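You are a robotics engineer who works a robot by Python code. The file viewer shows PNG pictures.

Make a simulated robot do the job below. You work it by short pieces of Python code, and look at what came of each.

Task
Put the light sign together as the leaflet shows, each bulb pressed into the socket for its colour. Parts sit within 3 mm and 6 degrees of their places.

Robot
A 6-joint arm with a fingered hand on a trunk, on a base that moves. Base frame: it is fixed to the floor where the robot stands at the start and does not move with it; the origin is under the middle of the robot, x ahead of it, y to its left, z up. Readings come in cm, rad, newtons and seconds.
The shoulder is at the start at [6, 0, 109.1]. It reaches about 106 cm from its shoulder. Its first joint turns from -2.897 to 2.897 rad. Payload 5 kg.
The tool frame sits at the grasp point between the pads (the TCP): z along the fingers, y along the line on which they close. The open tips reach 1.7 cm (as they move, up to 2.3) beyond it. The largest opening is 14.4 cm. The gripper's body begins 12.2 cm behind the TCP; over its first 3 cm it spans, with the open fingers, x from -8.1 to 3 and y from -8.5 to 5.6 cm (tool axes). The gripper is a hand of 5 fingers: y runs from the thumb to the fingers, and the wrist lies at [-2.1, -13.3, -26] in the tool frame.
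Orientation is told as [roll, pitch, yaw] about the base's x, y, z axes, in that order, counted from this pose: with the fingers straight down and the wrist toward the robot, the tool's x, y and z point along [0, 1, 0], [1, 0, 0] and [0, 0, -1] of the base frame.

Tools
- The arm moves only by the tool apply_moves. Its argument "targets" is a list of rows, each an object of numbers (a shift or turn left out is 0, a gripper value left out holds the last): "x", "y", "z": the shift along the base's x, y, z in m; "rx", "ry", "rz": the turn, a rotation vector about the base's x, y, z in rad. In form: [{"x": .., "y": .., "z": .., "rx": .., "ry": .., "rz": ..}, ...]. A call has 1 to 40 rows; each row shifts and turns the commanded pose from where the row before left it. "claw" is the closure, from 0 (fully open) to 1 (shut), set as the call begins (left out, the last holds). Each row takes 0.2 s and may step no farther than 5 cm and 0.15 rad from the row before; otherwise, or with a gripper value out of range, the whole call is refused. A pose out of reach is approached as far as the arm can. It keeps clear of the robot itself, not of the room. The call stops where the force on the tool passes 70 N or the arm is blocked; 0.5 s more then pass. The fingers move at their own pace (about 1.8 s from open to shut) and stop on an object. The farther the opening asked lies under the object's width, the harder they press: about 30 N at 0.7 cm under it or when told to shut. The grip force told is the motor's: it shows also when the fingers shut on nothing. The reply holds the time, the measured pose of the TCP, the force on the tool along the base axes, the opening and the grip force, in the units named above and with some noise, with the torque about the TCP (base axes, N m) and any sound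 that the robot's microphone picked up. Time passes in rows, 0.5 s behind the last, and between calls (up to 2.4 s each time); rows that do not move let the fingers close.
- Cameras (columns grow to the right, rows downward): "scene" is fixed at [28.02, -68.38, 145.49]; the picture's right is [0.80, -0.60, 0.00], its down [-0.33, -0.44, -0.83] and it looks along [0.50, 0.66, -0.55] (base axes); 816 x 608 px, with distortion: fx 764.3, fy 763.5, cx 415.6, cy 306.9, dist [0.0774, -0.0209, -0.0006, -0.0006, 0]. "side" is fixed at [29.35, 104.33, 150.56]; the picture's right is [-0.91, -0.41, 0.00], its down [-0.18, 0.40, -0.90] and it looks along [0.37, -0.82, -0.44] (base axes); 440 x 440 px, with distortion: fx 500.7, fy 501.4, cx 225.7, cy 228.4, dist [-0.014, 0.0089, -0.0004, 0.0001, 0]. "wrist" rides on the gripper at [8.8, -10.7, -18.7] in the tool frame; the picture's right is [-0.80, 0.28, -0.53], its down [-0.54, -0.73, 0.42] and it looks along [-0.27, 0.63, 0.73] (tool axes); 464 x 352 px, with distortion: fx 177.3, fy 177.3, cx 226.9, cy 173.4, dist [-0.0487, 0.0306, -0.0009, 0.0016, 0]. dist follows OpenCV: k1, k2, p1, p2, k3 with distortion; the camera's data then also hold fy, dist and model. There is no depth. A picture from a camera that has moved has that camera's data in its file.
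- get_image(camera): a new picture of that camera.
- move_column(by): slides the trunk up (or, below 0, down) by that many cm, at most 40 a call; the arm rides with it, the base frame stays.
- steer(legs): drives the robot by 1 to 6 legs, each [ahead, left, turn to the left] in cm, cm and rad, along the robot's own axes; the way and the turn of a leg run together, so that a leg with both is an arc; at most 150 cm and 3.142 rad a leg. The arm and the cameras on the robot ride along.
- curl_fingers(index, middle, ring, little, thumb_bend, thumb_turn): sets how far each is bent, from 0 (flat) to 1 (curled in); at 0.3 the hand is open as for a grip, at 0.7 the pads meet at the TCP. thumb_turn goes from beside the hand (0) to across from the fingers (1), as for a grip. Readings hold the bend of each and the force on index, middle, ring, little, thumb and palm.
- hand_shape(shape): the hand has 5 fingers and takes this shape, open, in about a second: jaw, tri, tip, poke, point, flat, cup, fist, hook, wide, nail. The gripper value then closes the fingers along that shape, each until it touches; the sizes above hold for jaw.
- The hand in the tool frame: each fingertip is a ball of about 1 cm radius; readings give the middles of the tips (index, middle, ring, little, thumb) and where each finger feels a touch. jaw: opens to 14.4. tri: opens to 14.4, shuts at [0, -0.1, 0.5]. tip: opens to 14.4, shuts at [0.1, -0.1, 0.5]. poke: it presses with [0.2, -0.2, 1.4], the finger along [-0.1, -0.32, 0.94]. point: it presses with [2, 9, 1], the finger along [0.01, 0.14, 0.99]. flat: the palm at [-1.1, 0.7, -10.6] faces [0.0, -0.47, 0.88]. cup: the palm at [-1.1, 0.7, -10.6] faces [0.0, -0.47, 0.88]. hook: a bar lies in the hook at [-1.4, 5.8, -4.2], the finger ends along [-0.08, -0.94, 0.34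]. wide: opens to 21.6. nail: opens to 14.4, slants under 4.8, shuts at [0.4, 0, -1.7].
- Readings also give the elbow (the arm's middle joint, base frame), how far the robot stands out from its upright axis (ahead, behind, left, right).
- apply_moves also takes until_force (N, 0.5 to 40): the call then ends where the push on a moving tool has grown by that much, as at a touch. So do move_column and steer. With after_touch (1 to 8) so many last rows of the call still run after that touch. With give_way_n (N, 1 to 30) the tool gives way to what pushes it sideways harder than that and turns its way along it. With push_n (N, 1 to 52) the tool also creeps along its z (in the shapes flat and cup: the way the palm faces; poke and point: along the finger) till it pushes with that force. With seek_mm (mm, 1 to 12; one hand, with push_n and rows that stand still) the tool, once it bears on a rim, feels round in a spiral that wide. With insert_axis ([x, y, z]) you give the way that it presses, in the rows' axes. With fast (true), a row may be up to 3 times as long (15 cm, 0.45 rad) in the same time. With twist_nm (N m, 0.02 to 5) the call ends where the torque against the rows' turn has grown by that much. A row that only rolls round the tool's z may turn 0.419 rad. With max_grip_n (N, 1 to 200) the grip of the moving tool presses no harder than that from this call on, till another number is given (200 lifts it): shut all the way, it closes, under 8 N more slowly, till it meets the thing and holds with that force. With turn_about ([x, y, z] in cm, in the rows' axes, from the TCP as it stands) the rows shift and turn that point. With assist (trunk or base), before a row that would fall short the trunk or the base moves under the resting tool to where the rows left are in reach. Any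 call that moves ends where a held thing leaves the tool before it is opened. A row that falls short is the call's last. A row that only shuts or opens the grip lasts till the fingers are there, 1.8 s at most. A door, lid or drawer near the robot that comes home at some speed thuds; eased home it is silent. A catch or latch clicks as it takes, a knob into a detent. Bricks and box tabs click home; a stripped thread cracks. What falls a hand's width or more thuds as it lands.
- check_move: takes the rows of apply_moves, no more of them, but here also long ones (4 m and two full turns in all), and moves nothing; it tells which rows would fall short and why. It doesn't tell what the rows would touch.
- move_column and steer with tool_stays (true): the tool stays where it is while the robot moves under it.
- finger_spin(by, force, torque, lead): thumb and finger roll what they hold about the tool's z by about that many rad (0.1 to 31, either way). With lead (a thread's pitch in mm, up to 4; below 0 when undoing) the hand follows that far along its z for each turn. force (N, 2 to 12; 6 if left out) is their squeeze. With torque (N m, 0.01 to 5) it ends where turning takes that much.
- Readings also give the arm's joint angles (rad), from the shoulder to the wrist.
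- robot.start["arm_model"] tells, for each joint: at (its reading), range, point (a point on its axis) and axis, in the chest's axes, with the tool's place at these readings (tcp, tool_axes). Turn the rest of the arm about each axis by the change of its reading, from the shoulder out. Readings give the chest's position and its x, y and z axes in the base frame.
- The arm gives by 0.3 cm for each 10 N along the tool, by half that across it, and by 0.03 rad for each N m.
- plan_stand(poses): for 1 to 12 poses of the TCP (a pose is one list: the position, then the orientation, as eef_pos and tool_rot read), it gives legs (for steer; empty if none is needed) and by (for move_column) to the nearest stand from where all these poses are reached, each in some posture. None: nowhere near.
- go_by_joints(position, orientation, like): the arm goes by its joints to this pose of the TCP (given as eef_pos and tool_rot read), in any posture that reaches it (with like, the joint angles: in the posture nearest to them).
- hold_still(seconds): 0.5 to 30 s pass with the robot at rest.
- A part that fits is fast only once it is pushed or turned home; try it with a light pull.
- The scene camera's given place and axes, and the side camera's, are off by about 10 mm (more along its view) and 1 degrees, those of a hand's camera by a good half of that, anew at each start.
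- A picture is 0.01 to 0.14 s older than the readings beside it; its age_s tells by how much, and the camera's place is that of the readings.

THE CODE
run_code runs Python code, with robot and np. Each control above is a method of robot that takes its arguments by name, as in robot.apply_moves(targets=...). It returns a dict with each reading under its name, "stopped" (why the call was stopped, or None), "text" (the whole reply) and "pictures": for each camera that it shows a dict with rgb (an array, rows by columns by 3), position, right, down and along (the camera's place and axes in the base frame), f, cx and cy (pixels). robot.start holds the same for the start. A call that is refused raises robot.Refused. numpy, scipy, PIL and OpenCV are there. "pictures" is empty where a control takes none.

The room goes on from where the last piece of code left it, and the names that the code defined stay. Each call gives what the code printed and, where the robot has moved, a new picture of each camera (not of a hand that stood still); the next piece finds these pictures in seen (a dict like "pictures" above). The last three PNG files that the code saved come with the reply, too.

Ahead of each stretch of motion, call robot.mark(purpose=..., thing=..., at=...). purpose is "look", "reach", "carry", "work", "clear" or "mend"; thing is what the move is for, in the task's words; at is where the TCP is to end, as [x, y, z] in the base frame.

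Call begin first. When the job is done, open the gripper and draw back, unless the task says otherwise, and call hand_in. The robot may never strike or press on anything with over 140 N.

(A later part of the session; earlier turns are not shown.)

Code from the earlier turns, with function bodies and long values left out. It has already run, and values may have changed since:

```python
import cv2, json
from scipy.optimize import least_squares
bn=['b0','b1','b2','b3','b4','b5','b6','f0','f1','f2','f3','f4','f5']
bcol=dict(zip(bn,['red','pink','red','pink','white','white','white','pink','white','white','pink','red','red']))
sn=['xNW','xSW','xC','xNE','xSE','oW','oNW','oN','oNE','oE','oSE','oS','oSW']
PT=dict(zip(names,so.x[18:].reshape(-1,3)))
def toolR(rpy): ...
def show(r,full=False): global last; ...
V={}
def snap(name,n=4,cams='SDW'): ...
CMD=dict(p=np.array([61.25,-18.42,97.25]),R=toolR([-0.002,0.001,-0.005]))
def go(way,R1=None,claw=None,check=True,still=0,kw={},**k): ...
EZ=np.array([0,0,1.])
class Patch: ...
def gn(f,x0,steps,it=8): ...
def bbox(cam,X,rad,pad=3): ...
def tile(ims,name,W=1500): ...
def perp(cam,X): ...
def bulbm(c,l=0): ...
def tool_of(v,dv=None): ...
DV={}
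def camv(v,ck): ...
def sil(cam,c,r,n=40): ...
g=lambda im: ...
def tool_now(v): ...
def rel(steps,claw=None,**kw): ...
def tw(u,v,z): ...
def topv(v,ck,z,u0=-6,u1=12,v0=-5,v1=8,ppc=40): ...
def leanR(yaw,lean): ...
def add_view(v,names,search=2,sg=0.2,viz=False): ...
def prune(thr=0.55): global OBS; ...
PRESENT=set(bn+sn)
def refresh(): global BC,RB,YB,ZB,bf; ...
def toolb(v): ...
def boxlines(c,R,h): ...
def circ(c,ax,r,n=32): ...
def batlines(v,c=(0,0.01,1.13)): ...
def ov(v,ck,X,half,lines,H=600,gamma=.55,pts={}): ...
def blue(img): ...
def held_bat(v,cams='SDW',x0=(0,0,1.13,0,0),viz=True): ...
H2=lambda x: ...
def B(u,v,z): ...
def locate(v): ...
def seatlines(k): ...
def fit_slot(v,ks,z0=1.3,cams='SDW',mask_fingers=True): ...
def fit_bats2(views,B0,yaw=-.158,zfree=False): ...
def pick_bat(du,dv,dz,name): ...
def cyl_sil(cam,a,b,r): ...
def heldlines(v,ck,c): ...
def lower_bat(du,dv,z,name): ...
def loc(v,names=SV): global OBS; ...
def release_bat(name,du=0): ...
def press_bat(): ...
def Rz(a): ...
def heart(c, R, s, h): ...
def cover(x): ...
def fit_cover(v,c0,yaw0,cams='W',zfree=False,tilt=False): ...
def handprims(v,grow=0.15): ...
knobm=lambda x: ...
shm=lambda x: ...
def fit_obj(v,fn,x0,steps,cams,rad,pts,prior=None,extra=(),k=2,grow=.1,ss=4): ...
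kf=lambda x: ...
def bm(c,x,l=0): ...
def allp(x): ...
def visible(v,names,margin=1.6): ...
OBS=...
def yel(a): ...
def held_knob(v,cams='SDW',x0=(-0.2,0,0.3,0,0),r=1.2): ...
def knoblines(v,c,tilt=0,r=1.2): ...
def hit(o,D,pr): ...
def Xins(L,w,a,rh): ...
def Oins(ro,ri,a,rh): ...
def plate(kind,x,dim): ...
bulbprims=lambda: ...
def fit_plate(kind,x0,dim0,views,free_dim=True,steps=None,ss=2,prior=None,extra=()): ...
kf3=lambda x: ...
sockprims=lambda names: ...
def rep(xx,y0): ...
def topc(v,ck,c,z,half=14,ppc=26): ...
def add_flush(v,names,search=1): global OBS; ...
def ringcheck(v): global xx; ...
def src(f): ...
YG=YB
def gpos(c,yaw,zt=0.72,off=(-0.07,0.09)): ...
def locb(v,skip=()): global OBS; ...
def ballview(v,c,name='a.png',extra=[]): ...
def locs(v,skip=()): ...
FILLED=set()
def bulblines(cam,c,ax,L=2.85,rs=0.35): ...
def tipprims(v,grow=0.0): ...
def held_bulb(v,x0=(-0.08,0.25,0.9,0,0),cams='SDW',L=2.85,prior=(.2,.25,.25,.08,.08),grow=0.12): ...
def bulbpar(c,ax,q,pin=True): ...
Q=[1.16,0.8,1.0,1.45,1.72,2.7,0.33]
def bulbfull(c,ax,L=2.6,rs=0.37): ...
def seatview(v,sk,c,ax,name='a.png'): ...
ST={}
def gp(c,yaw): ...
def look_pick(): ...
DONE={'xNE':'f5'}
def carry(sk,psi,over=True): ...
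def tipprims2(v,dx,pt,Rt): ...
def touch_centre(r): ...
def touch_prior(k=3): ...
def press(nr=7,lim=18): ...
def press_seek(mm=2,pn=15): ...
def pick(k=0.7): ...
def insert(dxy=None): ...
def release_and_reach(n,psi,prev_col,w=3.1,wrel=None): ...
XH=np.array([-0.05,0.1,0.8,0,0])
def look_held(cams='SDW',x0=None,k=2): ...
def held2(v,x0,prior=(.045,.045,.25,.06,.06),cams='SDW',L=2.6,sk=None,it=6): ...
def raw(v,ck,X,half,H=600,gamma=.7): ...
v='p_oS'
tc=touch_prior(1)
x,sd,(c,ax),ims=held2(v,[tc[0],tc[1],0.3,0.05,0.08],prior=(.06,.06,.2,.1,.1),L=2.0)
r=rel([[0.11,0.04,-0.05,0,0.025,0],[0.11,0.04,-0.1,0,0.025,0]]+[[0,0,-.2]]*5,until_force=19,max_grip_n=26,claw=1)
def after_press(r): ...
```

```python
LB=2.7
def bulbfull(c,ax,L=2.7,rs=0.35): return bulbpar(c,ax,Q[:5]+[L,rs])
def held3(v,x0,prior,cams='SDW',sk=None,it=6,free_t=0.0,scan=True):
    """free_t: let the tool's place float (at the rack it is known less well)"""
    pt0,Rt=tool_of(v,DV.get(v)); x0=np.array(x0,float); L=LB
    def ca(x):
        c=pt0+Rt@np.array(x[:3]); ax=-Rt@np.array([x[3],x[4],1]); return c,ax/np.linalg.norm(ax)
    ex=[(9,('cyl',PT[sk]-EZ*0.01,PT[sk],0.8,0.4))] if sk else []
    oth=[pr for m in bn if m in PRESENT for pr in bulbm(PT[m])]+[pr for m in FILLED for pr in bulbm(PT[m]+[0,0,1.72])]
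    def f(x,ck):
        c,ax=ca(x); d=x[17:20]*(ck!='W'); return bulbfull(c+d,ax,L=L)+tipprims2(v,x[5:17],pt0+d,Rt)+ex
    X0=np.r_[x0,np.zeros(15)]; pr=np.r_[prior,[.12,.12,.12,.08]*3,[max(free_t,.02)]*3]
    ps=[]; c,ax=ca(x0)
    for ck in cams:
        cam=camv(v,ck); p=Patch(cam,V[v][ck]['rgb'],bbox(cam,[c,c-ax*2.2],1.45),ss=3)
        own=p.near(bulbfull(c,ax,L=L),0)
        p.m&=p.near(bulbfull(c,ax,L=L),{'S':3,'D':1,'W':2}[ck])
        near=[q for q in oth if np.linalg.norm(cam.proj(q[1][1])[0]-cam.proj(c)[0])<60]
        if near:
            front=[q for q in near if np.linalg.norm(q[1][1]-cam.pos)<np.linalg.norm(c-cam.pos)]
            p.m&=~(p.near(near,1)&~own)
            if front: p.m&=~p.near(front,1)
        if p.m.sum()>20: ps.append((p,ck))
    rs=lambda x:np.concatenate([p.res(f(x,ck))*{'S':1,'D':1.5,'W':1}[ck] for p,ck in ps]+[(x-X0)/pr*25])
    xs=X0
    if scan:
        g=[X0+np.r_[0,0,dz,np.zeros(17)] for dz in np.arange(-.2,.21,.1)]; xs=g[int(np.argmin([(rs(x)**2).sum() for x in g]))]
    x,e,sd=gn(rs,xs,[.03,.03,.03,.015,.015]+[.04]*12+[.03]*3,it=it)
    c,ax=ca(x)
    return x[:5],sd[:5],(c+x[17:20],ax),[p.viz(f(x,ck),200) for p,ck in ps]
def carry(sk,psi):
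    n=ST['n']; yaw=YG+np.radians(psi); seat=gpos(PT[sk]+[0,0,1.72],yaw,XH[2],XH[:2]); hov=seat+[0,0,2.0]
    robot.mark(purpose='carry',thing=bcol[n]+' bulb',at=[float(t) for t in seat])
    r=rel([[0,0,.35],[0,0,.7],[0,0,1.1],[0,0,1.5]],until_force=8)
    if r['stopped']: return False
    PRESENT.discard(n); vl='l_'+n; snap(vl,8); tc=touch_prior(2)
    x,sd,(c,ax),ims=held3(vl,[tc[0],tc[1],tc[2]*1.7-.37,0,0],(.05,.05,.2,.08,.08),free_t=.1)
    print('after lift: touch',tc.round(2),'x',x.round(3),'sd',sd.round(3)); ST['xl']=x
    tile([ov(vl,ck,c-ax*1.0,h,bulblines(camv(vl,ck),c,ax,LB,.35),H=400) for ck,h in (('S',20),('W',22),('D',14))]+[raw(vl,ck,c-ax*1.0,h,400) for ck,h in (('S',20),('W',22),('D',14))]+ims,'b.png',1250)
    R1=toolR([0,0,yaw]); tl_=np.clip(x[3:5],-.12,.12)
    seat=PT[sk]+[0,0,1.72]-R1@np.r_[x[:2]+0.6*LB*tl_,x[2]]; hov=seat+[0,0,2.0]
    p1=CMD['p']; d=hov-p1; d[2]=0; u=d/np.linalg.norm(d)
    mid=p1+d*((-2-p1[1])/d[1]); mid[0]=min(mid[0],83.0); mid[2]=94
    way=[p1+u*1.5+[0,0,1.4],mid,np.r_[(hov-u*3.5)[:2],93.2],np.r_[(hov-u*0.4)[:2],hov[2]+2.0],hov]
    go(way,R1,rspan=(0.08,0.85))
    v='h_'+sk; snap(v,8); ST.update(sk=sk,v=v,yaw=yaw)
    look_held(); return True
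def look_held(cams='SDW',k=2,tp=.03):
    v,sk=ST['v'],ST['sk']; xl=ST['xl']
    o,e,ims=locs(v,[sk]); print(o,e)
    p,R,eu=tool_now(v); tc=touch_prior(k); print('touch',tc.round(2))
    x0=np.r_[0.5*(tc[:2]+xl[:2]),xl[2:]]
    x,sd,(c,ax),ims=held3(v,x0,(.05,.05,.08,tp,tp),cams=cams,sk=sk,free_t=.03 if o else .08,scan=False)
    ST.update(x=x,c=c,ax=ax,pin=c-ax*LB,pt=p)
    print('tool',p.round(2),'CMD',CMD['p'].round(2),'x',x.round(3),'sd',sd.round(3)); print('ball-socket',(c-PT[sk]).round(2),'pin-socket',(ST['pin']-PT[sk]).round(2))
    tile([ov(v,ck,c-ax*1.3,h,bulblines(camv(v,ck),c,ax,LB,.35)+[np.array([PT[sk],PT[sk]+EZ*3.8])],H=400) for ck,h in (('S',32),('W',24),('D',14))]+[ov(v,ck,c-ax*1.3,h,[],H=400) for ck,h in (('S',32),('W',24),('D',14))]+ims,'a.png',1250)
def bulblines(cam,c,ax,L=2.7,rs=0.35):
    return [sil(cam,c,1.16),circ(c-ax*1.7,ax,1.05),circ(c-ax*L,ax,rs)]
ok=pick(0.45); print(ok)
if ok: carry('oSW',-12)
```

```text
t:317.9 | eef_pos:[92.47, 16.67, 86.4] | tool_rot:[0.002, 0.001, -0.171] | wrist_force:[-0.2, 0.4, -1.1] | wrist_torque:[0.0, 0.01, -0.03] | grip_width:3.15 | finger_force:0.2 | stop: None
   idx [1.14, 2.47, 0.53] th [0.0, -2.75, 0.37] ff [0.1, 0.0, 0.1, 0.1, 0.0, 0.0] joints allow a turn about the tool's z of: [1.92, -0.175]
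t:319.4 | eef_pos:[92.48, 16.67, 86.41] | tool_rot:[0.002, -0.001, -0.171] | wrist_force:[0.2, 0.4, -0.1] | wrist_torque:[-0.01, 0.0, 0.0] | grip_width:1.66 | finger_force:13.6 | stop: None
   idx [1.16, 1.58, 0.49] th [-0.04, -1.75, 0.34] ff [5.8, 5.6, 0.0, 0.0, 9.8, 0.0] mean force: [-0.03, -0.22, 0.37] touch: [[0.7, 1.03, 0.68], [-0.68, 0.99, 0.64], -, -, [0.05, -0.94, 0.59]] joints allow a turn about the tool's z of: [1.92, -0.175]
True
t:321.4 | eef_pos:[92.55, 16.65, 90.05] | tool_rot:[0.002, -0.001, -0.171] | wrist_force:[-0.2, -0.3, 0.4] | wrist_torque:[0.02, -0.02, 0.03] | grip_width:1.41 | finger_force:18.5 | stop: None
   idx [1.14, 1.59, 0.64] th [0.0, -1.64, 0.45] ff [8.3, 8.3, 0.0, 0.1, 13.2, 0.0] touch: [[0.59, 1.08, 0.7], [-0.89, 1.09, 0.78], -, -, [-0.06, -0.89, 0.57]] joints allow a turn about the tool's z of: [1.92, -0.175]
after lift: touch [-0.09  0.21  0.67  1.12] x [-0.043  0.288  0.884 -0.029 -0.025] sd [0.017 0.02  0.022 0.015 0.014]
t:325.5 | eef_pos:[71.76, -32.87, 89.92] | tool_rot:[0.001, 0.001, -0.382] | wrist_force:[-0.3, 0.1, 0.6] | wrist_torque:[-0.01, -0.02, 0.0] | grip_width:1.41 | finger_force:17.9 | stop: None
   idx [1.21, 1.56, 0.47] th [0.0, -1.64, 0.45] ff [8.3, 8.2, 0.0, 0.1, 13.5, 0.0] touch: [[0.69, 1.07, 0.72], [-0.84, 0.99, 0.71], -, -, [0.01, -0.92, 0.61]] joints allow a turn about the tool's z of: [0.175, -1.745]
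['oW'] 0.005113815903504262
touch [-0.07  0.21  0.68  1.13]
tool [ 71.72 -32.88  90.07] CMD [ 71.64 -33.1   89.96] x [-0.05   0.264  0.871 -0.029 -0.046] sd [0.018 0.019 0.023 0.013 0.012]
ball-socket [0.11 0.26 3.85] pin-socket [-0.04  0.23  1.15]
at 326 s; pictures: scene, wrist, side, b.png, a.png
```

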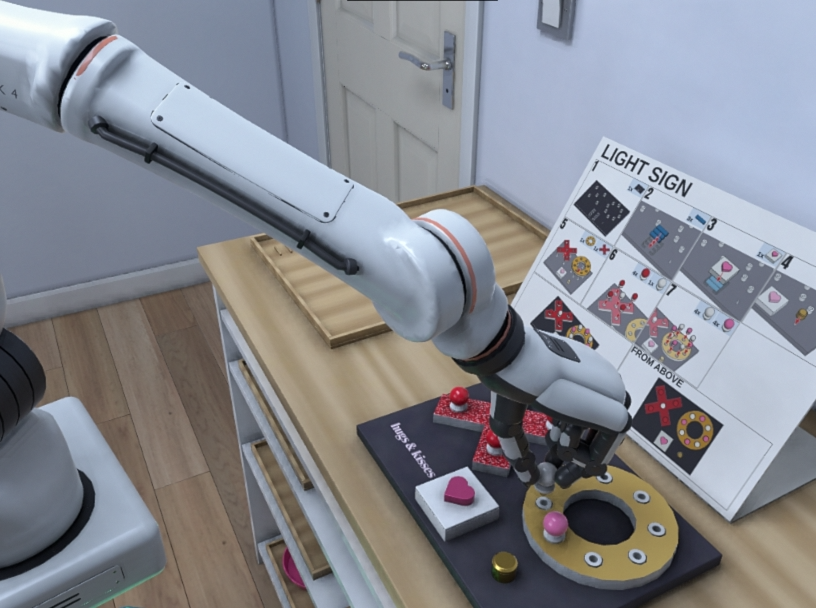

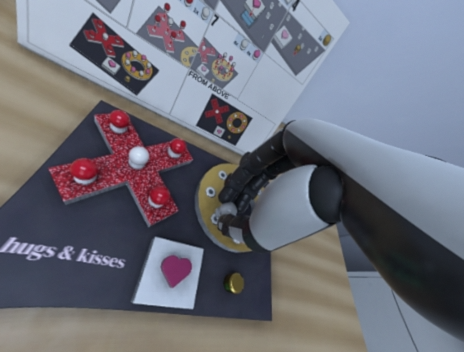

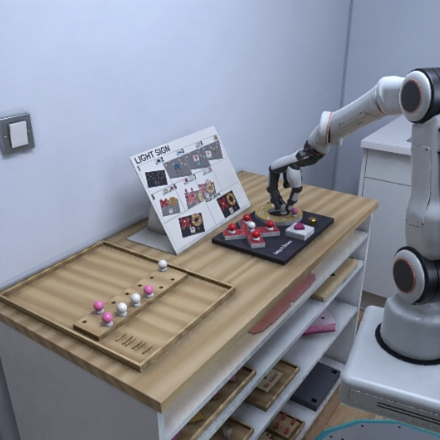

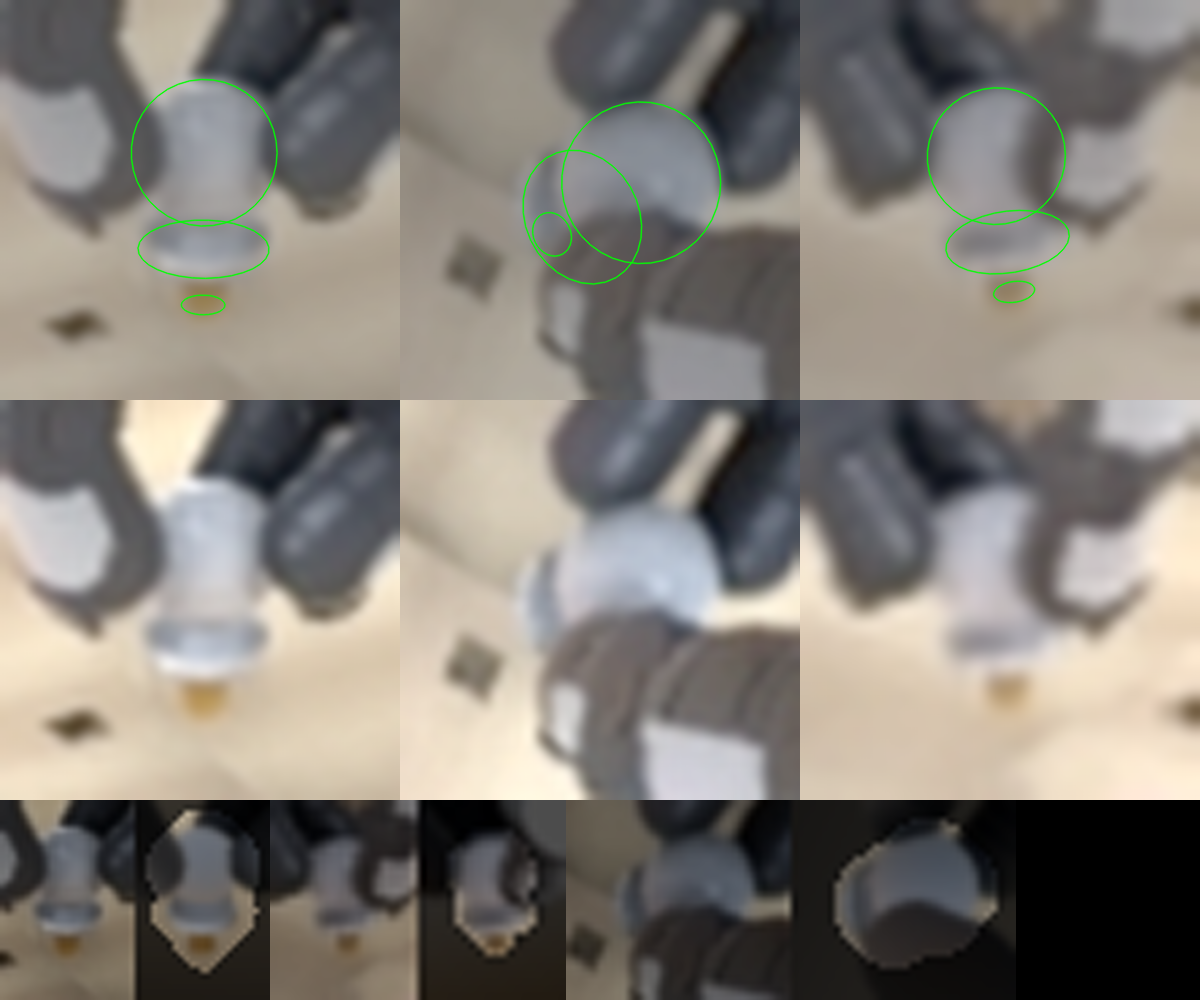

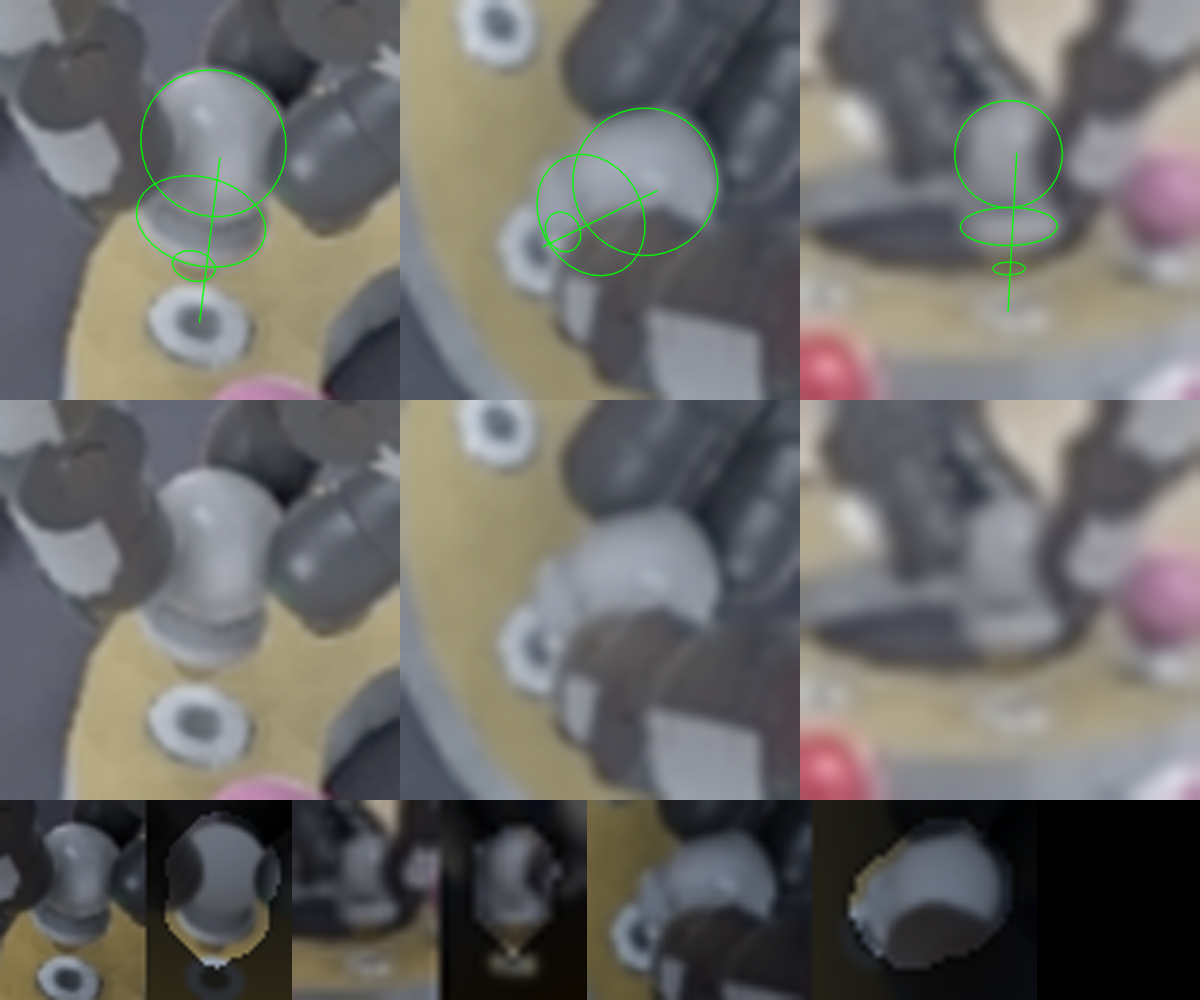

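```python
def lower_to(dxy,gap_left=0.35):
    sk=ST['sk']; h=np.r_[dxy,0]; z=np.array([0,0,-(ST['pin'][2]-PT[sk][2]-gap_left)])
    r=rel([h*.6+z*.35,h*.4+z*.4,z*.25],until_force=4.5)
    v='m_'+sk; snap(v,8); ST['v']=v; look_held()
ST['xl'][3:]=[0.005,-0.01]
lower_to(np.array([-0.07,-0.21]))
```

```text
t:326.6 | eef_pos:[71.62, -33.18, 89.09] | tool_rot:[0.001, 0.001, -0.382] | wrist_force:[0.5, -0.1, -0.5] | wrist_torque:[0.02, -0.02, 0.03] | grip_width:1.41 | finger_force:18.3 | stop: None
   idx [1.21, 1.56, 0.47] th [0.0, -1.64, 0.45] ff [8.4, 8.3, 0.0, 0.1, 13.5, 0.0] touch: [[0.67, 1.15, 0.68], [-0.82, 1.08, 0.7], -, -, [0.04, -0.96, 0.56]] joints allow a turn about the tool's z of: [0.175, -1.745]
['oW'] 0.0
touch [-0.03  0.21  0.66  1.16]
tool [ 71.59 -33.24  89.1 ] CMD [ 71.57 -33.31  89.16] x [-0.007  0.22   0.786 -0.011 -0.001] sd [0.019 0.02  0.025 0.017 0.015]
ball-socket [-0.05 -0.04  2.97] pin-socket [-0.06 -0.06  0.27]
at 327 s; pictures: scene, wrist, side, a.png
```

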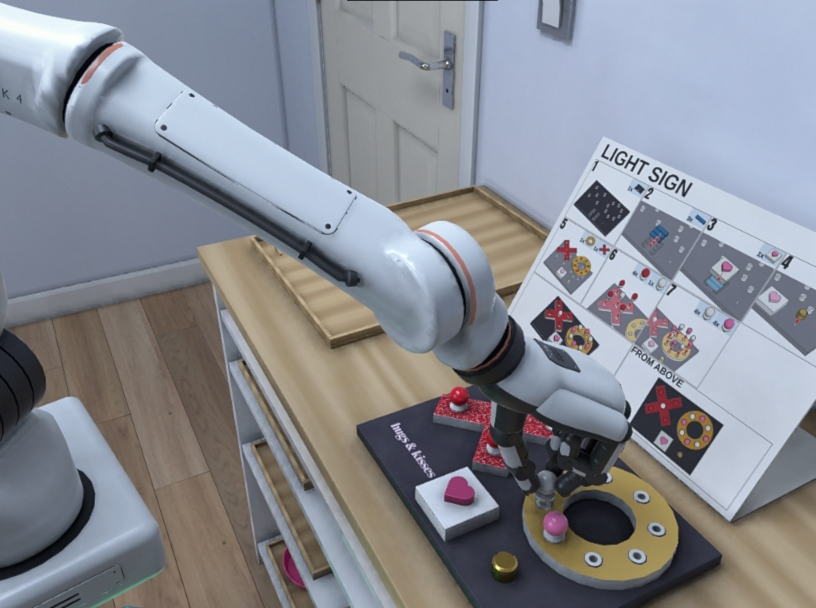

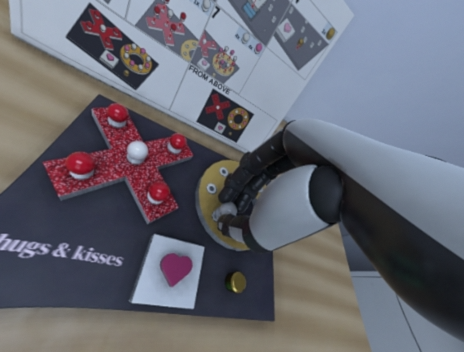

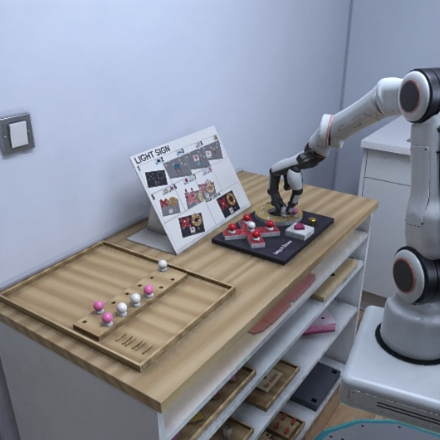

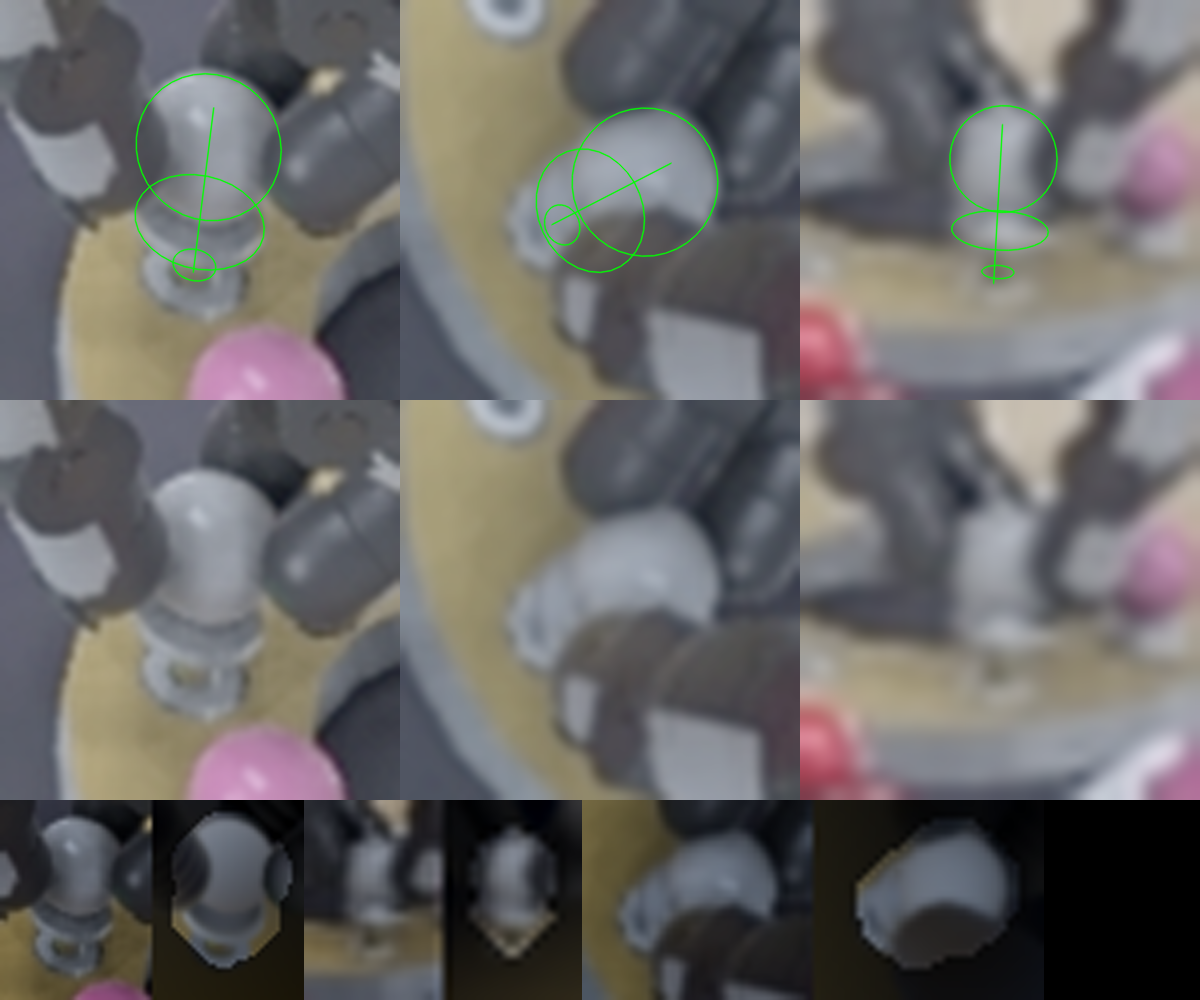

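```python
def press(nr=7,lim=18):
    sk,n=ST['sk'],ST['n']
    robot.mark(purpose='work',thing=bcol[n]+' bulb',at=[float(t) for t in CMD['p']-[0,0,0.55]])
    r=rel([[0,0,-.2]]*nr,until_force=lim,max_grip_n=24,claw=1)
    return after_press(r)
def insert(dxy=None):
    sk,n=ST['sk'],ST['n']
    if dxy is None:
        e=0.65*(ST['pin']-PT[sk])+0.35*(ST['c']-PT[sk]); dxy=-e[:2]-0.2*(CMD['p']-ST['pt'])[:2]
    h=np.r_[dxy,0]; gap=ST['pin'][2]-PT[sk][2]; z=np.array([0,0,-1.]); z0=0.5*(last['eef_pos'][2]+ST['pt'][2])
    print('shift',h.round(2))
    rows=[h*.7+z*gap*.3,h*.3+z*gap*.3,z*gap*.25,z*(gap*.15+.08),z*.17,z*.17] if gap>0.6 else [h+z*gap*.5,z*(gap*.5+.06),z*.18,z*.18]
    r=rel(rows,until_force=4.5)
    depth=z0-r['eef_pos'][2]-gap; F=np.array(r['wrist_force'])
    print('pin depth',round(depth,2),'force',F)
    if r['stopped'] is None and depth>0.12 and F[2]<4.2: return press()
    snap('i_'+sk,8); ST['v']='i_'+sk; look_held(); return False
insert(np.array([0.03,0.04]))
```

```text
shift [0.03 0.04 0.  ]
t:327.7 | eef_pos:[71.63, -33.25, 88.71] | tool_rot:[0.004, -0.004, -0.379] | wrist_force:[2.2, 1.6, 2.9] | wrist_torque:[0.08, -0.09, 0.0] | grip_width:1.41 | finger_force:18.0 | stop: None
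   idx [1.21, 1.56, 0.47] th [0.0, -1.64, 0.45] ff [11.2, 8.0, 0.0, 0.1, 13.6, 0.0] touch: [[0.69, 1.08, 0.69], [-0.83, 1.0, 0.69], -, -, [0.01, -0.94, 0.63]] joints allow a turn about the tool's z of: [0.175, -1.745]
pin depth 0.11 force [2.2 1.6 2.9]
['oW'] 0.003070370528875346
touch [-0.03  0.2   0.66  1.15]
tool [ 71.64 -33.35  88.61] CMD [ 71.6  -33.27  88.47] x [-0.057  0.24   0.871  0.033  0.001] sd [0.019 0.021 0.025 0.016 0.017]
ball-socket [-0.04 -0.21  2.4 ] pin-socket [ 0.01 -0.13 -0.3 ]
at 328 s; pictures: scene, wrist, side, a.png
```

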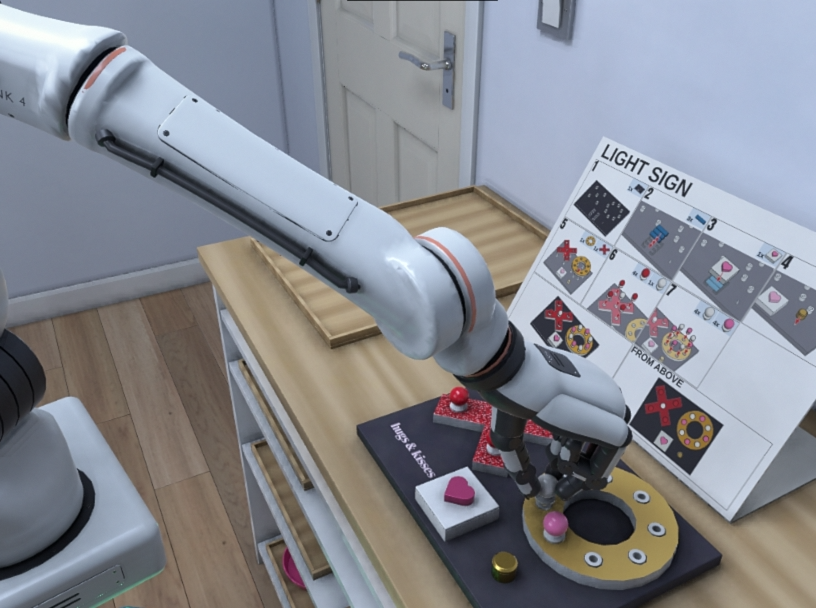

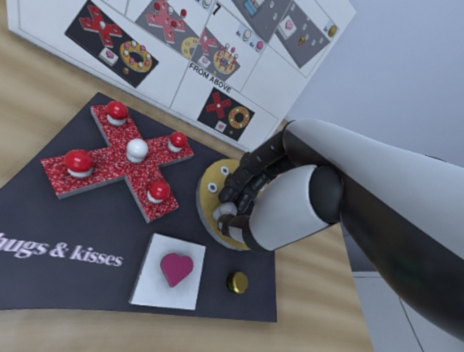

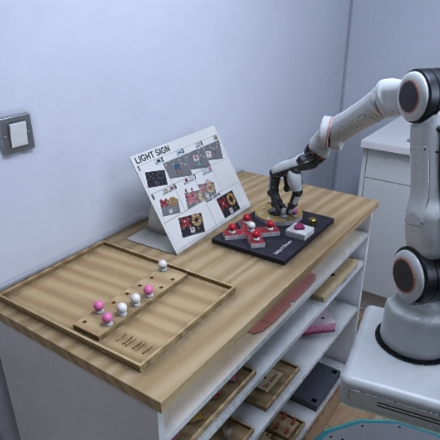

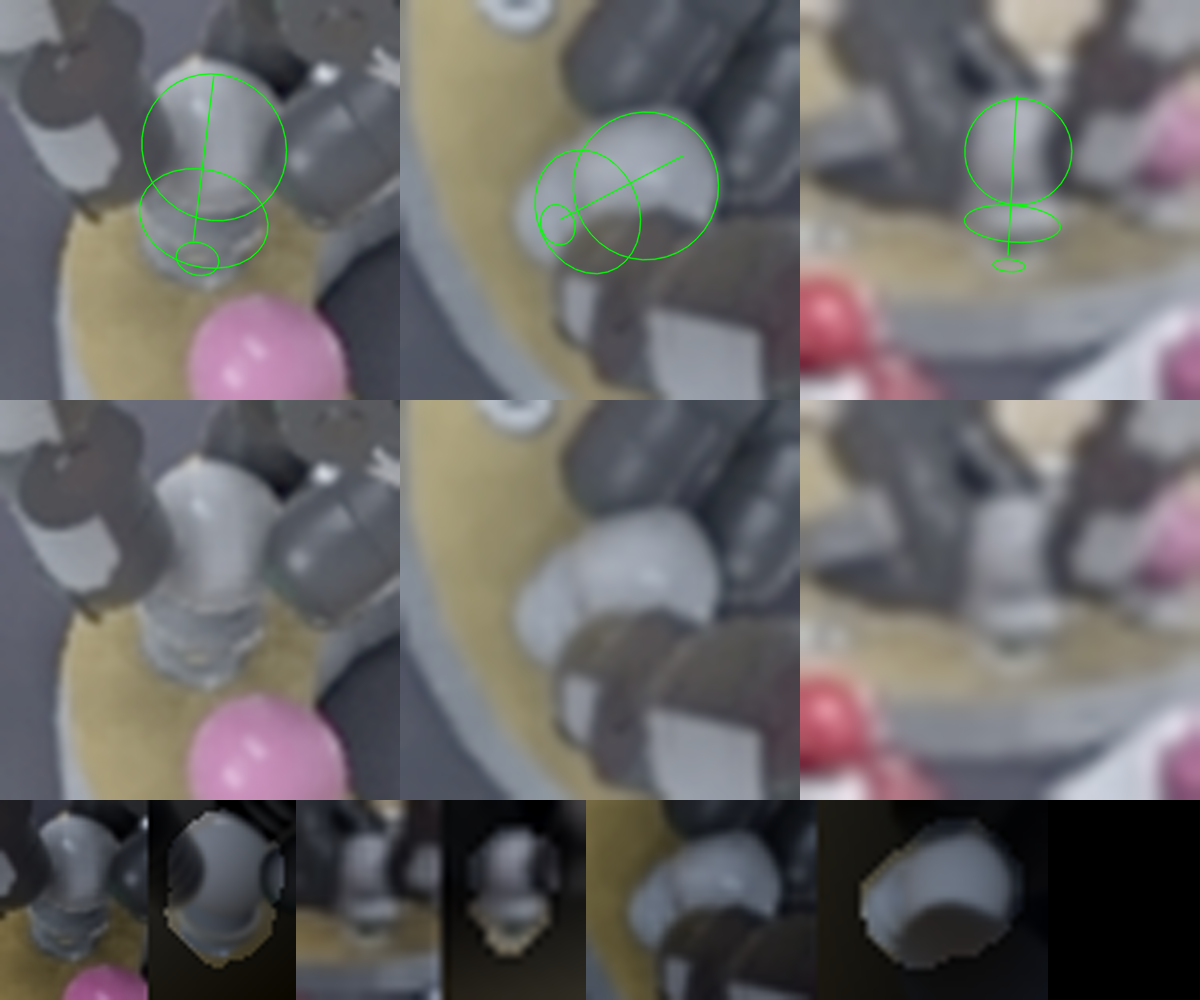

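```python
def press(nr=7,lim=18,dxy=None):
    sk,n=ST['sk'],ST['n']
    if dxy is None: dxy=np.clip(np.array(last['wrist_force'][:2])*0.02,-.08,.08)
    robot.mark(purpose='work',thing=bcol[n]+' bulb',at=[float(t) for t in CMD['p']-[0,0,0.55]])
    r=rel([[dxy[0],dxy[1],-.2]]+[[0,0,-.2]]*(nr-1),until_force=lim,max_grip_n=24,claw=1)
    return after_press(r)
press()
```

```text
t:329.6 | eef_pos:[71.6, -33.31, 87.85] | tool_rot:[0.002, -0.007, -0.38] | wrist_force:[-1.5, 3.1, 18.0] | wrist_torque:[0.01, 0.01, 0.02] | grip_width:1.46 | finger_force:23.8 | stop: None
   idx [1.19, 1.49, 0.38] th [-0.12, -1.67, 0.4] ff [13.6, 12.7, 0.0, 0.0, 25.6, 0.0] touch: [[0.81, 0.95, 0.69], [-0.83, 0.97, 0.61], -, -, [0.07, -0.98, 0.61]] joints allow a turn about the tool's z of: [0.175, -1.745] heard: snap
TCP over socket 2.49 ball (touch) [-0.02 -0.05  1.78]
SNAP
at 330 s; pictures: scene, wrist, side, a.png
```

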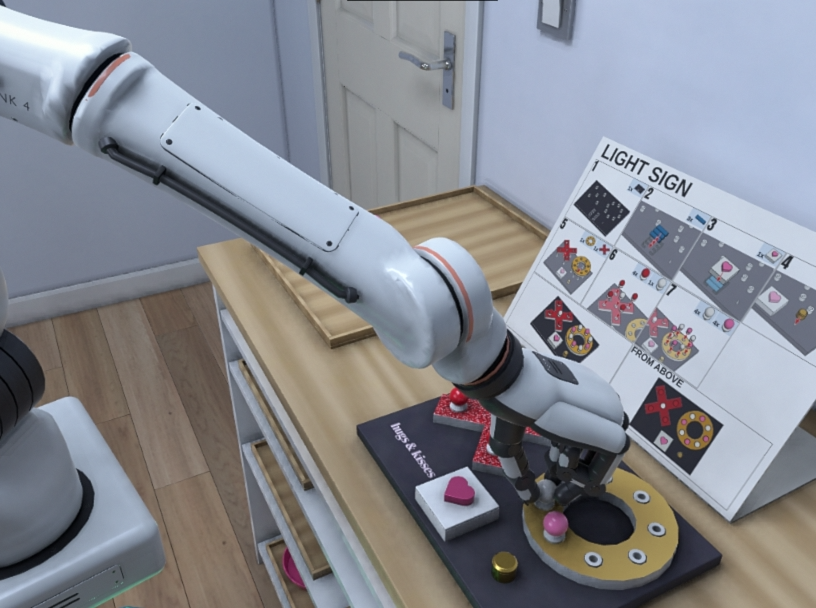

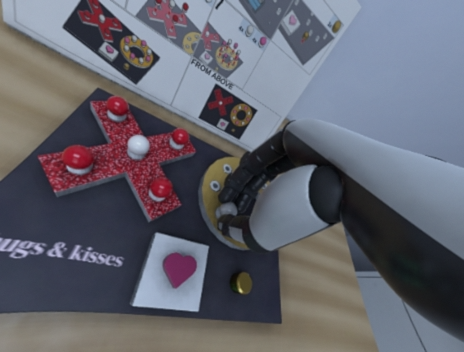

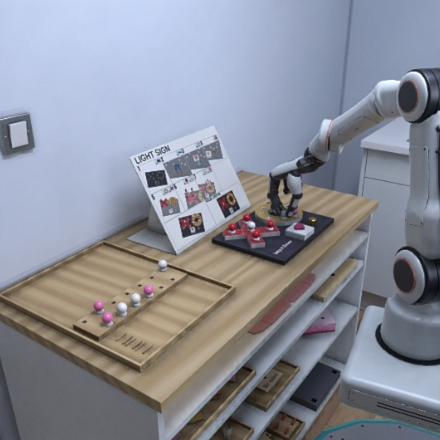

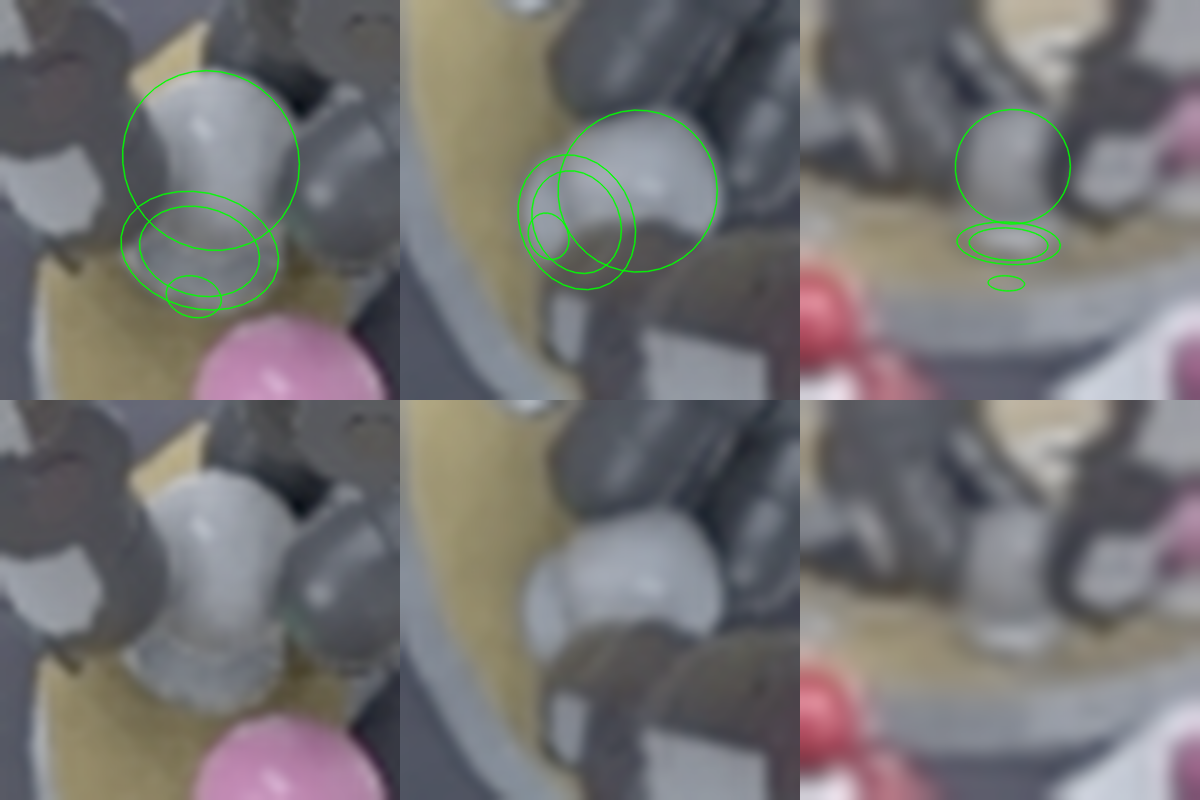

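```python
_locs0=locs
def locs(v,skip=()):
    cam=camv(v,'W'); hp=[q for l,q in handprims(v,0.25)]; out=[]; outb=[]
    p,R=tool_of(v,DV.get(v)); held=[('sph',p+R@[0,0.1,0.8],1.3),('sph',p+R@[0,0.1,2.5],1.1)]
    def clear(ring,prs):
        uv=cam.proj(ring)
        if uv.min()<3 or uv[:,0].max()>460 or uv[:,1].max()>348: return False
        if (uv[:,0]>283).any() and (uv[:,1]>118).any(): return False
        D=ring-cam.pos; D/=np.linalg.norm(D,axis=1,keepdims=True)
        return not any(np.isfinite(hit(cam.pos,D,pr)[0]).any() for pr in prs)
    for n in sn:
        if n in skip: continue
        bl=[('sph',PT[m]+[0,0,1.72],1.3) for m in FILLED if m!=n]
        if n in FILLED:
            c=PT[n]+[0,0,1.72]
            if np.linalg.norm(cam.proj(c)[0]-[227,173])<150 and clear(np.vstack([sil(cam,c,1.35,12),sil(cam,PT[n]+[0,0,.3],1.2,8)]),hp+held+bl): outb.append(n)
        elif clear(np.vstack([circ(PT[n],EZ,1.05)[::3],PT[n]]),hp+held+bl): out.append(n)
    ims=add_flush(v,out)
    for n in outb:
        c=PT[n]+[0,0,1.70]; PT['B'+n]=c; a,b=perp(cam,c); fn=lambda x:bulbpar(c+a*x[0]+b*x[1],EZ,Q,False)
        pa=Patch(cam,V[v]['W']['rgb'],bbox(cam,[c,c-EZ*1.2],1.5),ss=3); pa.m&=pa.near(fn([0,0]),2)
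        x,e,sd=gn(lambda x:pa.res(fn(x)),[0,0],[.2,.2],it=5); OBS.append((v,'W','B'+n,cam.proj(c+a*x[0]+b*x[1])[0],0.2))
    o=out+['B'+n for n in outb]
    return o,(locate(v) if o else None),ims
for v in ('h_oSW','m_oSW','i_oSW'):
    print(v,tool_now(v)[0].round(2),end=' '); print(locs(v,['oSW'])[:2],tool_now(v)[0].round(2))
release_and_reach('b6',0,'white')
```

```text
h_oSW [ 71.72 -32.88  90.07] (['oW', 'BxNW', 'BxSW', 'BxC', 'BxNE', 'BxSE'], np.float64(0.1747800159146896)) [ 71.73 -32.88  90.01]
m_oSW [ 71.59 -33.24  89.1 ] (['oW', 'BxNW', 'BxSW', 'BxC', 'BxNE', 'BxSE'], np.float64(0.15973672983684012)) [ 71.56 -33.21  89.1 ]
i_oSW [ 71.64 -33.35  88.61] (['oW', 'BxNW', 'BxSW', 'BxC', 'BxNE', 'BxSE'], np.float64(0.1522334870445118)) [ 71.62 -33.31  88.59]
t:330.9 | eef_pos:[71.42, -33.27, 90.97] | tool_rot:[0.002, -0.002, -0.38] | wrist_force:[-1.5, 0.0, 0.9] | wrist_torque:[-0.01, 0.0, 0.0] | grip_width:3.15 | finger_force:0.1 | stop: None
   idx [1.35, 2.52, 0.46] th [-0.07, -2.64, 0.41] ff [0.1, 0.0, 0.0, 0.1, 0.0, 0.1] joints allow a turn about the tool's z of: [0.175, -1.571]
t:334.6 | eef_pos:[90.92, 7.89, 88.33] | tool_rot:[0.0, 0.001, -0.173] | wrist_force:[0.5, -0.2, -0.1] | wrist_torque:[0.0, -0.01, -0.01] | grip_width:3.09 | finger_force:0.0 | stop: None
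   idx [1.21, 2.53, 0.51] th [0.0, -2.69, 0.51] ff [0.0, 0.0, 0.0, 0.0, 0.0, 0.0] joints allow a turn about the tool's z of: [2.269, 0.0]
(['f2', 'f3'], np.float64(0.10183755359109133))
bulb [91.24  7.71 85.71] vs map [-0.01 -0.   -0.01] sd [0.022 0.018] tool [91.02  7.88 88.14] [-0.001 -0.001 -0.173] move [ 0.04 -0.06 -1.59]
at 335 s; pictures: scene, wrist, side, a.png
```

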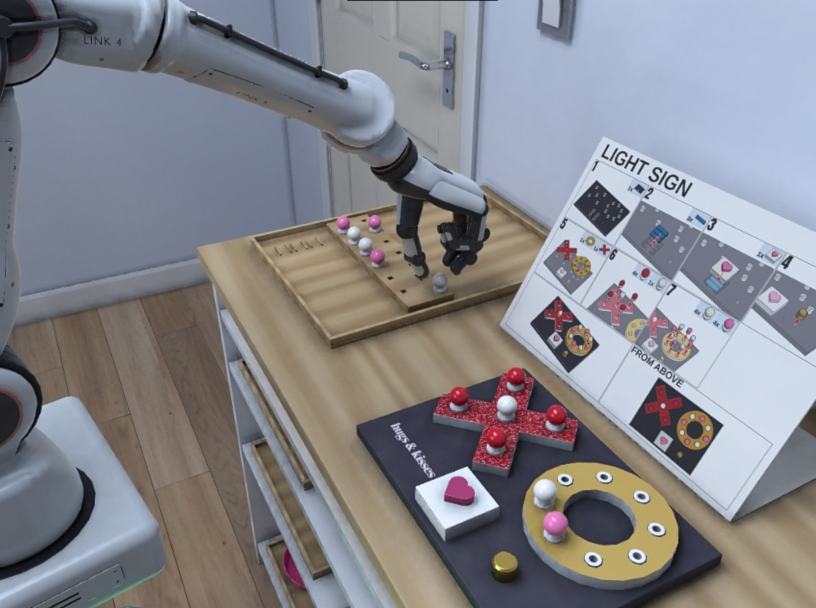

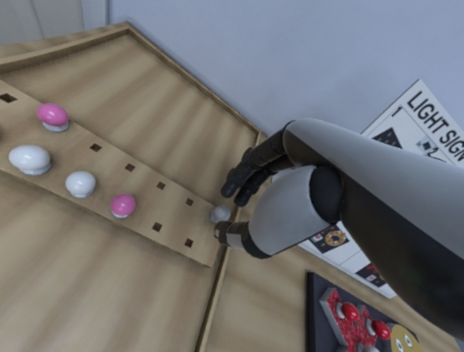

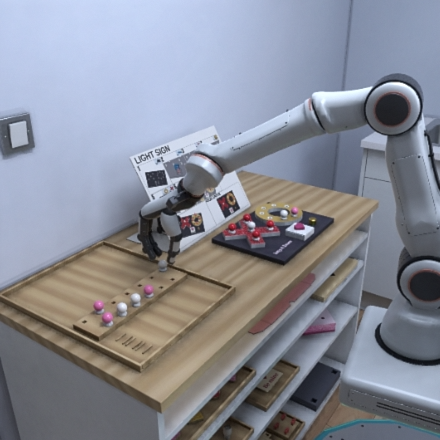

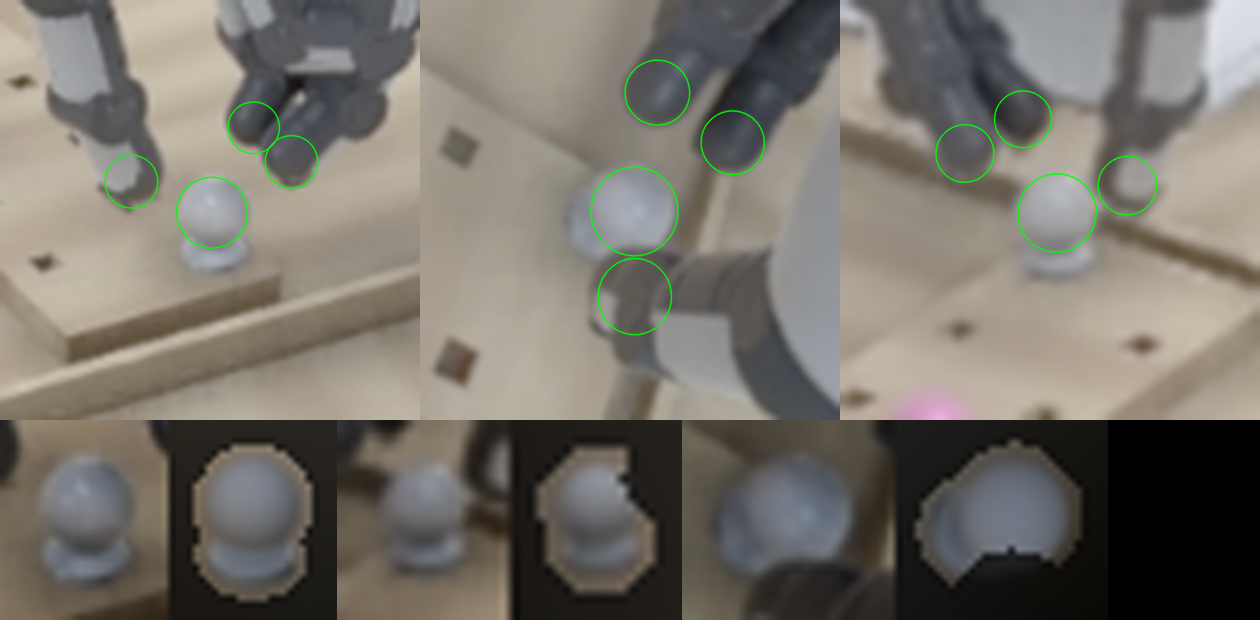

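```python
def pin_refine(v,c,ax):
    A=[];b=[]
    for ck in 'SD':
        cam=camv(v,ck); pc=c-ax*(LB-0.25); a,bb=perp(cam,pc); u=cam.proj(pc)[0]
        I=V[v][ck]['rgb'].astype(float); w=5 if ck=='S' else 4; x0,y0=int(round(u[0])),int(round(u[1]))
        P_=I[y0-1:y0+2,x0-w-2:x0+w+3] if ck=='S' else I[y0-1:y0+2,x0-w:x0+w+1]
        s=((P_[...,0]-P_[...,2])/(P_.sum(-1)+1)).mean(0); xs=np.arange(len(s))-(len(s)-1)/2+x0
        g=lambda q:q[0]+q[1]*(xs-x0)+q[2]*np.exp(-.5*((xs-q[3])/(1.7 if ck=='S' else 1.35))**2)-s
        so=least_squares(g,[np.median(s),0,s.max()-np.median(s),u[0]]); du=so.x[3]-u[0]
        print('   pin',ck,'du px',round(du,2),'contrast',round(so.x[2]/(np.std(so.fun)+1e-6),1))
        if abs(du)<2 and so.x[2]>5*np.std(so.fun): A.append(a[:2]/np.linalg.norm(a)**2); b.append(du)
    if not A: return np.zeros(2)
    A=np.array(A); return np.linalg.solve(A.T@A/.2**2+np.eye(2)/.12**2,A.T@np.array(b)/.2**2)
def carry(sk,psi):
    n=ST['n']; yaw=YG+np.radians(psi); seat=gpos(PT[sk]+[0,0,1.72],yaw,XH[2],XH[:2]); hov=seat+[0,0,2.0]
    robot.mark(purpose='carry',thing=bcol[n]+' bulb',at=[float(t) for t in seat])
    r=rel([[0,0,.35],[0,0,.7],[0,0,1.1],[0,0,1.5]],until_force=8)
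    if r['stopped']: return False
    PRESENT.discard(n); vl='l_'+n; snap(vl,8); tc=touch_prior(2)
    x,sd,(c,ax),ims=held3(vl,[tc[0],tc[1],tc[2]*1.7-.37,0,0],(.05,.05,.2,.08,.08),free_t=.1)
    print('after lift: touch',tc.round(2),'x',x.round(3),'sd',sd.round(3))
    try:
        dp=pin_refine(vl,c,ax); Rt=tool_now(vl)[1]; x[3:5]+=(Rt.T@np.r_[dp,0])[:2]/(LB-.25); ax=-Rt@np.r_[x[3:5],1]; ax/=np.linalg.norm(ax); print('   refined',x.round(3))
    except Exception as ex: print(ex)
    ST['xl']=x
    tile([ov(vl,ck,c-ax*1.0,h,bulblines(camv(vl,ck),c,ax,LB,.35),H=400) for ck,h in (('S',20),('W',22),('D',14))]+[raw(vl,ck,c-ax*1.0,h,400) for ck,h in (('S',20),('W',22),('D',14))],'b.png',1250)
    R1=toolR([0,0,yaw]); tl_=np.clip(x[3:5],-.12,.12)
    seat=PT[sk]+[0,0,1.72]-R1@np.r_[x[:2]+0.7*LB*tl_,x[2]]; hov=seat+[0,0,1.85]
    p1=CMD['p']; d=hov-p1; d[2]=0; u=d/np.linalg.norm(d)
    mid=p1+d*((-2-p1[1])/d[1]); mid[0]=min(mid[0],83.0 if p1[1]>12 else 86.); mid[2]=94
    way=[p1+u*1.5+[0,0,1.4],mid,np.r_[(hov-u*3.5)[:2],93.3],np.r_[(hov-u*0.4)[:2],hov[2]+2.1],hov]
    go(way,R1,rspan=(0.08,0.85))
    v='h_'+sk; snap(v,8); ST.update(sk=sk,v=v,yaw=yaw)
    look_held(tp=.015); return True
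ok=pick(0.45); print(ok)
if ok: carry('oSE',-15)
```

```text
t:336.1 | eef_pos:[90.99, 7.76, 86.56] | tool_rot:[0.0, 0.001, -0.173] | wrist_force:[-0.5, 0.2, 0.1] | wrist_torque:[-0.03, -0.03, -0.01] | grip_width:3.09 | finger_force:0.1 | stop: None
   idx [1.21, 2.53, 0.51] th [0.0, -2.69, 0.51] ff [0.0, 0.0, 0.1, 0.1, 0.0, 0.0] joints allow a turn about the tool's z of: [2.269, 0.0]
t:337.2 | eef_pos:[90.99, 7.77, 86.58] | tool_rot:[0.0, 0.001, -0.173] | wrist_force:[0.4, -0.7, 0.0] | wrist_torque:[-0.03, 0.01, -0.01] | grip_width:1.36 | finger_force:17.6 | stop: None
   idx [1.15, 1.68, 0.6] th [0.08, -1.75, 0.45] ff [6.8, 7.0, 0.1, 0.1, 13.8, 0.0] mean force: [0.08, 0.17, 0.36] touch: [[0.68, 1.22, 0.73], [-0.66, 1.23, 0.78], -, -, [-0.02, -0.93, 0.55]] joints allow a turn about the tool's z of: [2.269, 0.0]
True
t:339.2 | eef_pos:[91.02, 7.74, 90.18] | tool_rot:[-0.002, -0.001, -0.173] | wrist_force:[0.0, -0.1, 0.4] | wrist_torque:[-0.02, 0.0, -0.02] | grip_width:1.24 | finger_force:17.5 | stop: None
   idx [1.17, 1.66, 0.62] th [-0.02, -1.71, 0.39] ff [7.8, 8.1, 0.1, 0.1, 15.0, 0.0] touch: [[0.72, 1.13, 0.73], [-0.76, 1.13, 0.77], -, -, [-0.12, -0.89, 0.59]] joints allow a turn about the tool's z of: [2.094, 0.0]
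after lift: touch [-0.01  0.25  0.69  1.16] x [-0.049  0.327  0.891 -0.031 -0.019] sd [0.019 0.022 0.022 0.017 0.014]
   pin S du px 0.0 contrast 30.0
   pin D du px -0.84 contrast 3.1
   refined [-0.049  0.327  0.891 -0.031 -0.019]
t:343.1 | eef_pos:[70.14, -40.8, 89.91] | tool_rot:[0.003, 0.002, -0.43] | wrist_force:[0.2, -0.8, -0.9] | wrist_torque:[0.0, 0.01, 0.02] | grip_width:1.24 | finger_force:18.0 | stop: None
   idx [1.17, 1.66, 0.62] th [-0.02, -1.71, 0.39] ff [8.1, 8.5, 0.0, 0.0, 14.4, 0.0] touch: [[0.69, 1.12, 0.78], [-0.81, 1.14, 0.7], -, -, [-0.13, -0.87, 0.65]] joints allow a turn about the tool's z of: [0.175, -1.571]
['oW', 'oNW', 'oN', 'oNE', 'BxNE', 'BxSE', 'BoS', 'BoSW'] 0.1330131731148728
touch [-0.05  0.26  0.71  1.14]
tool [ 70.17 -40.67  89.89] CMD [ 70.27 -40.87  89.82] x [-0.024  0.299  0.847 -0.032 -0.014] sd [0.018 0.017 0.024 0.009 0.01 ]
ball-socket [-0.07  0.25  3.69] pin-socket [-0.14  0.19  0.99]
at 343 s; pictures: scene, wrist, side, b.png, a.png
```

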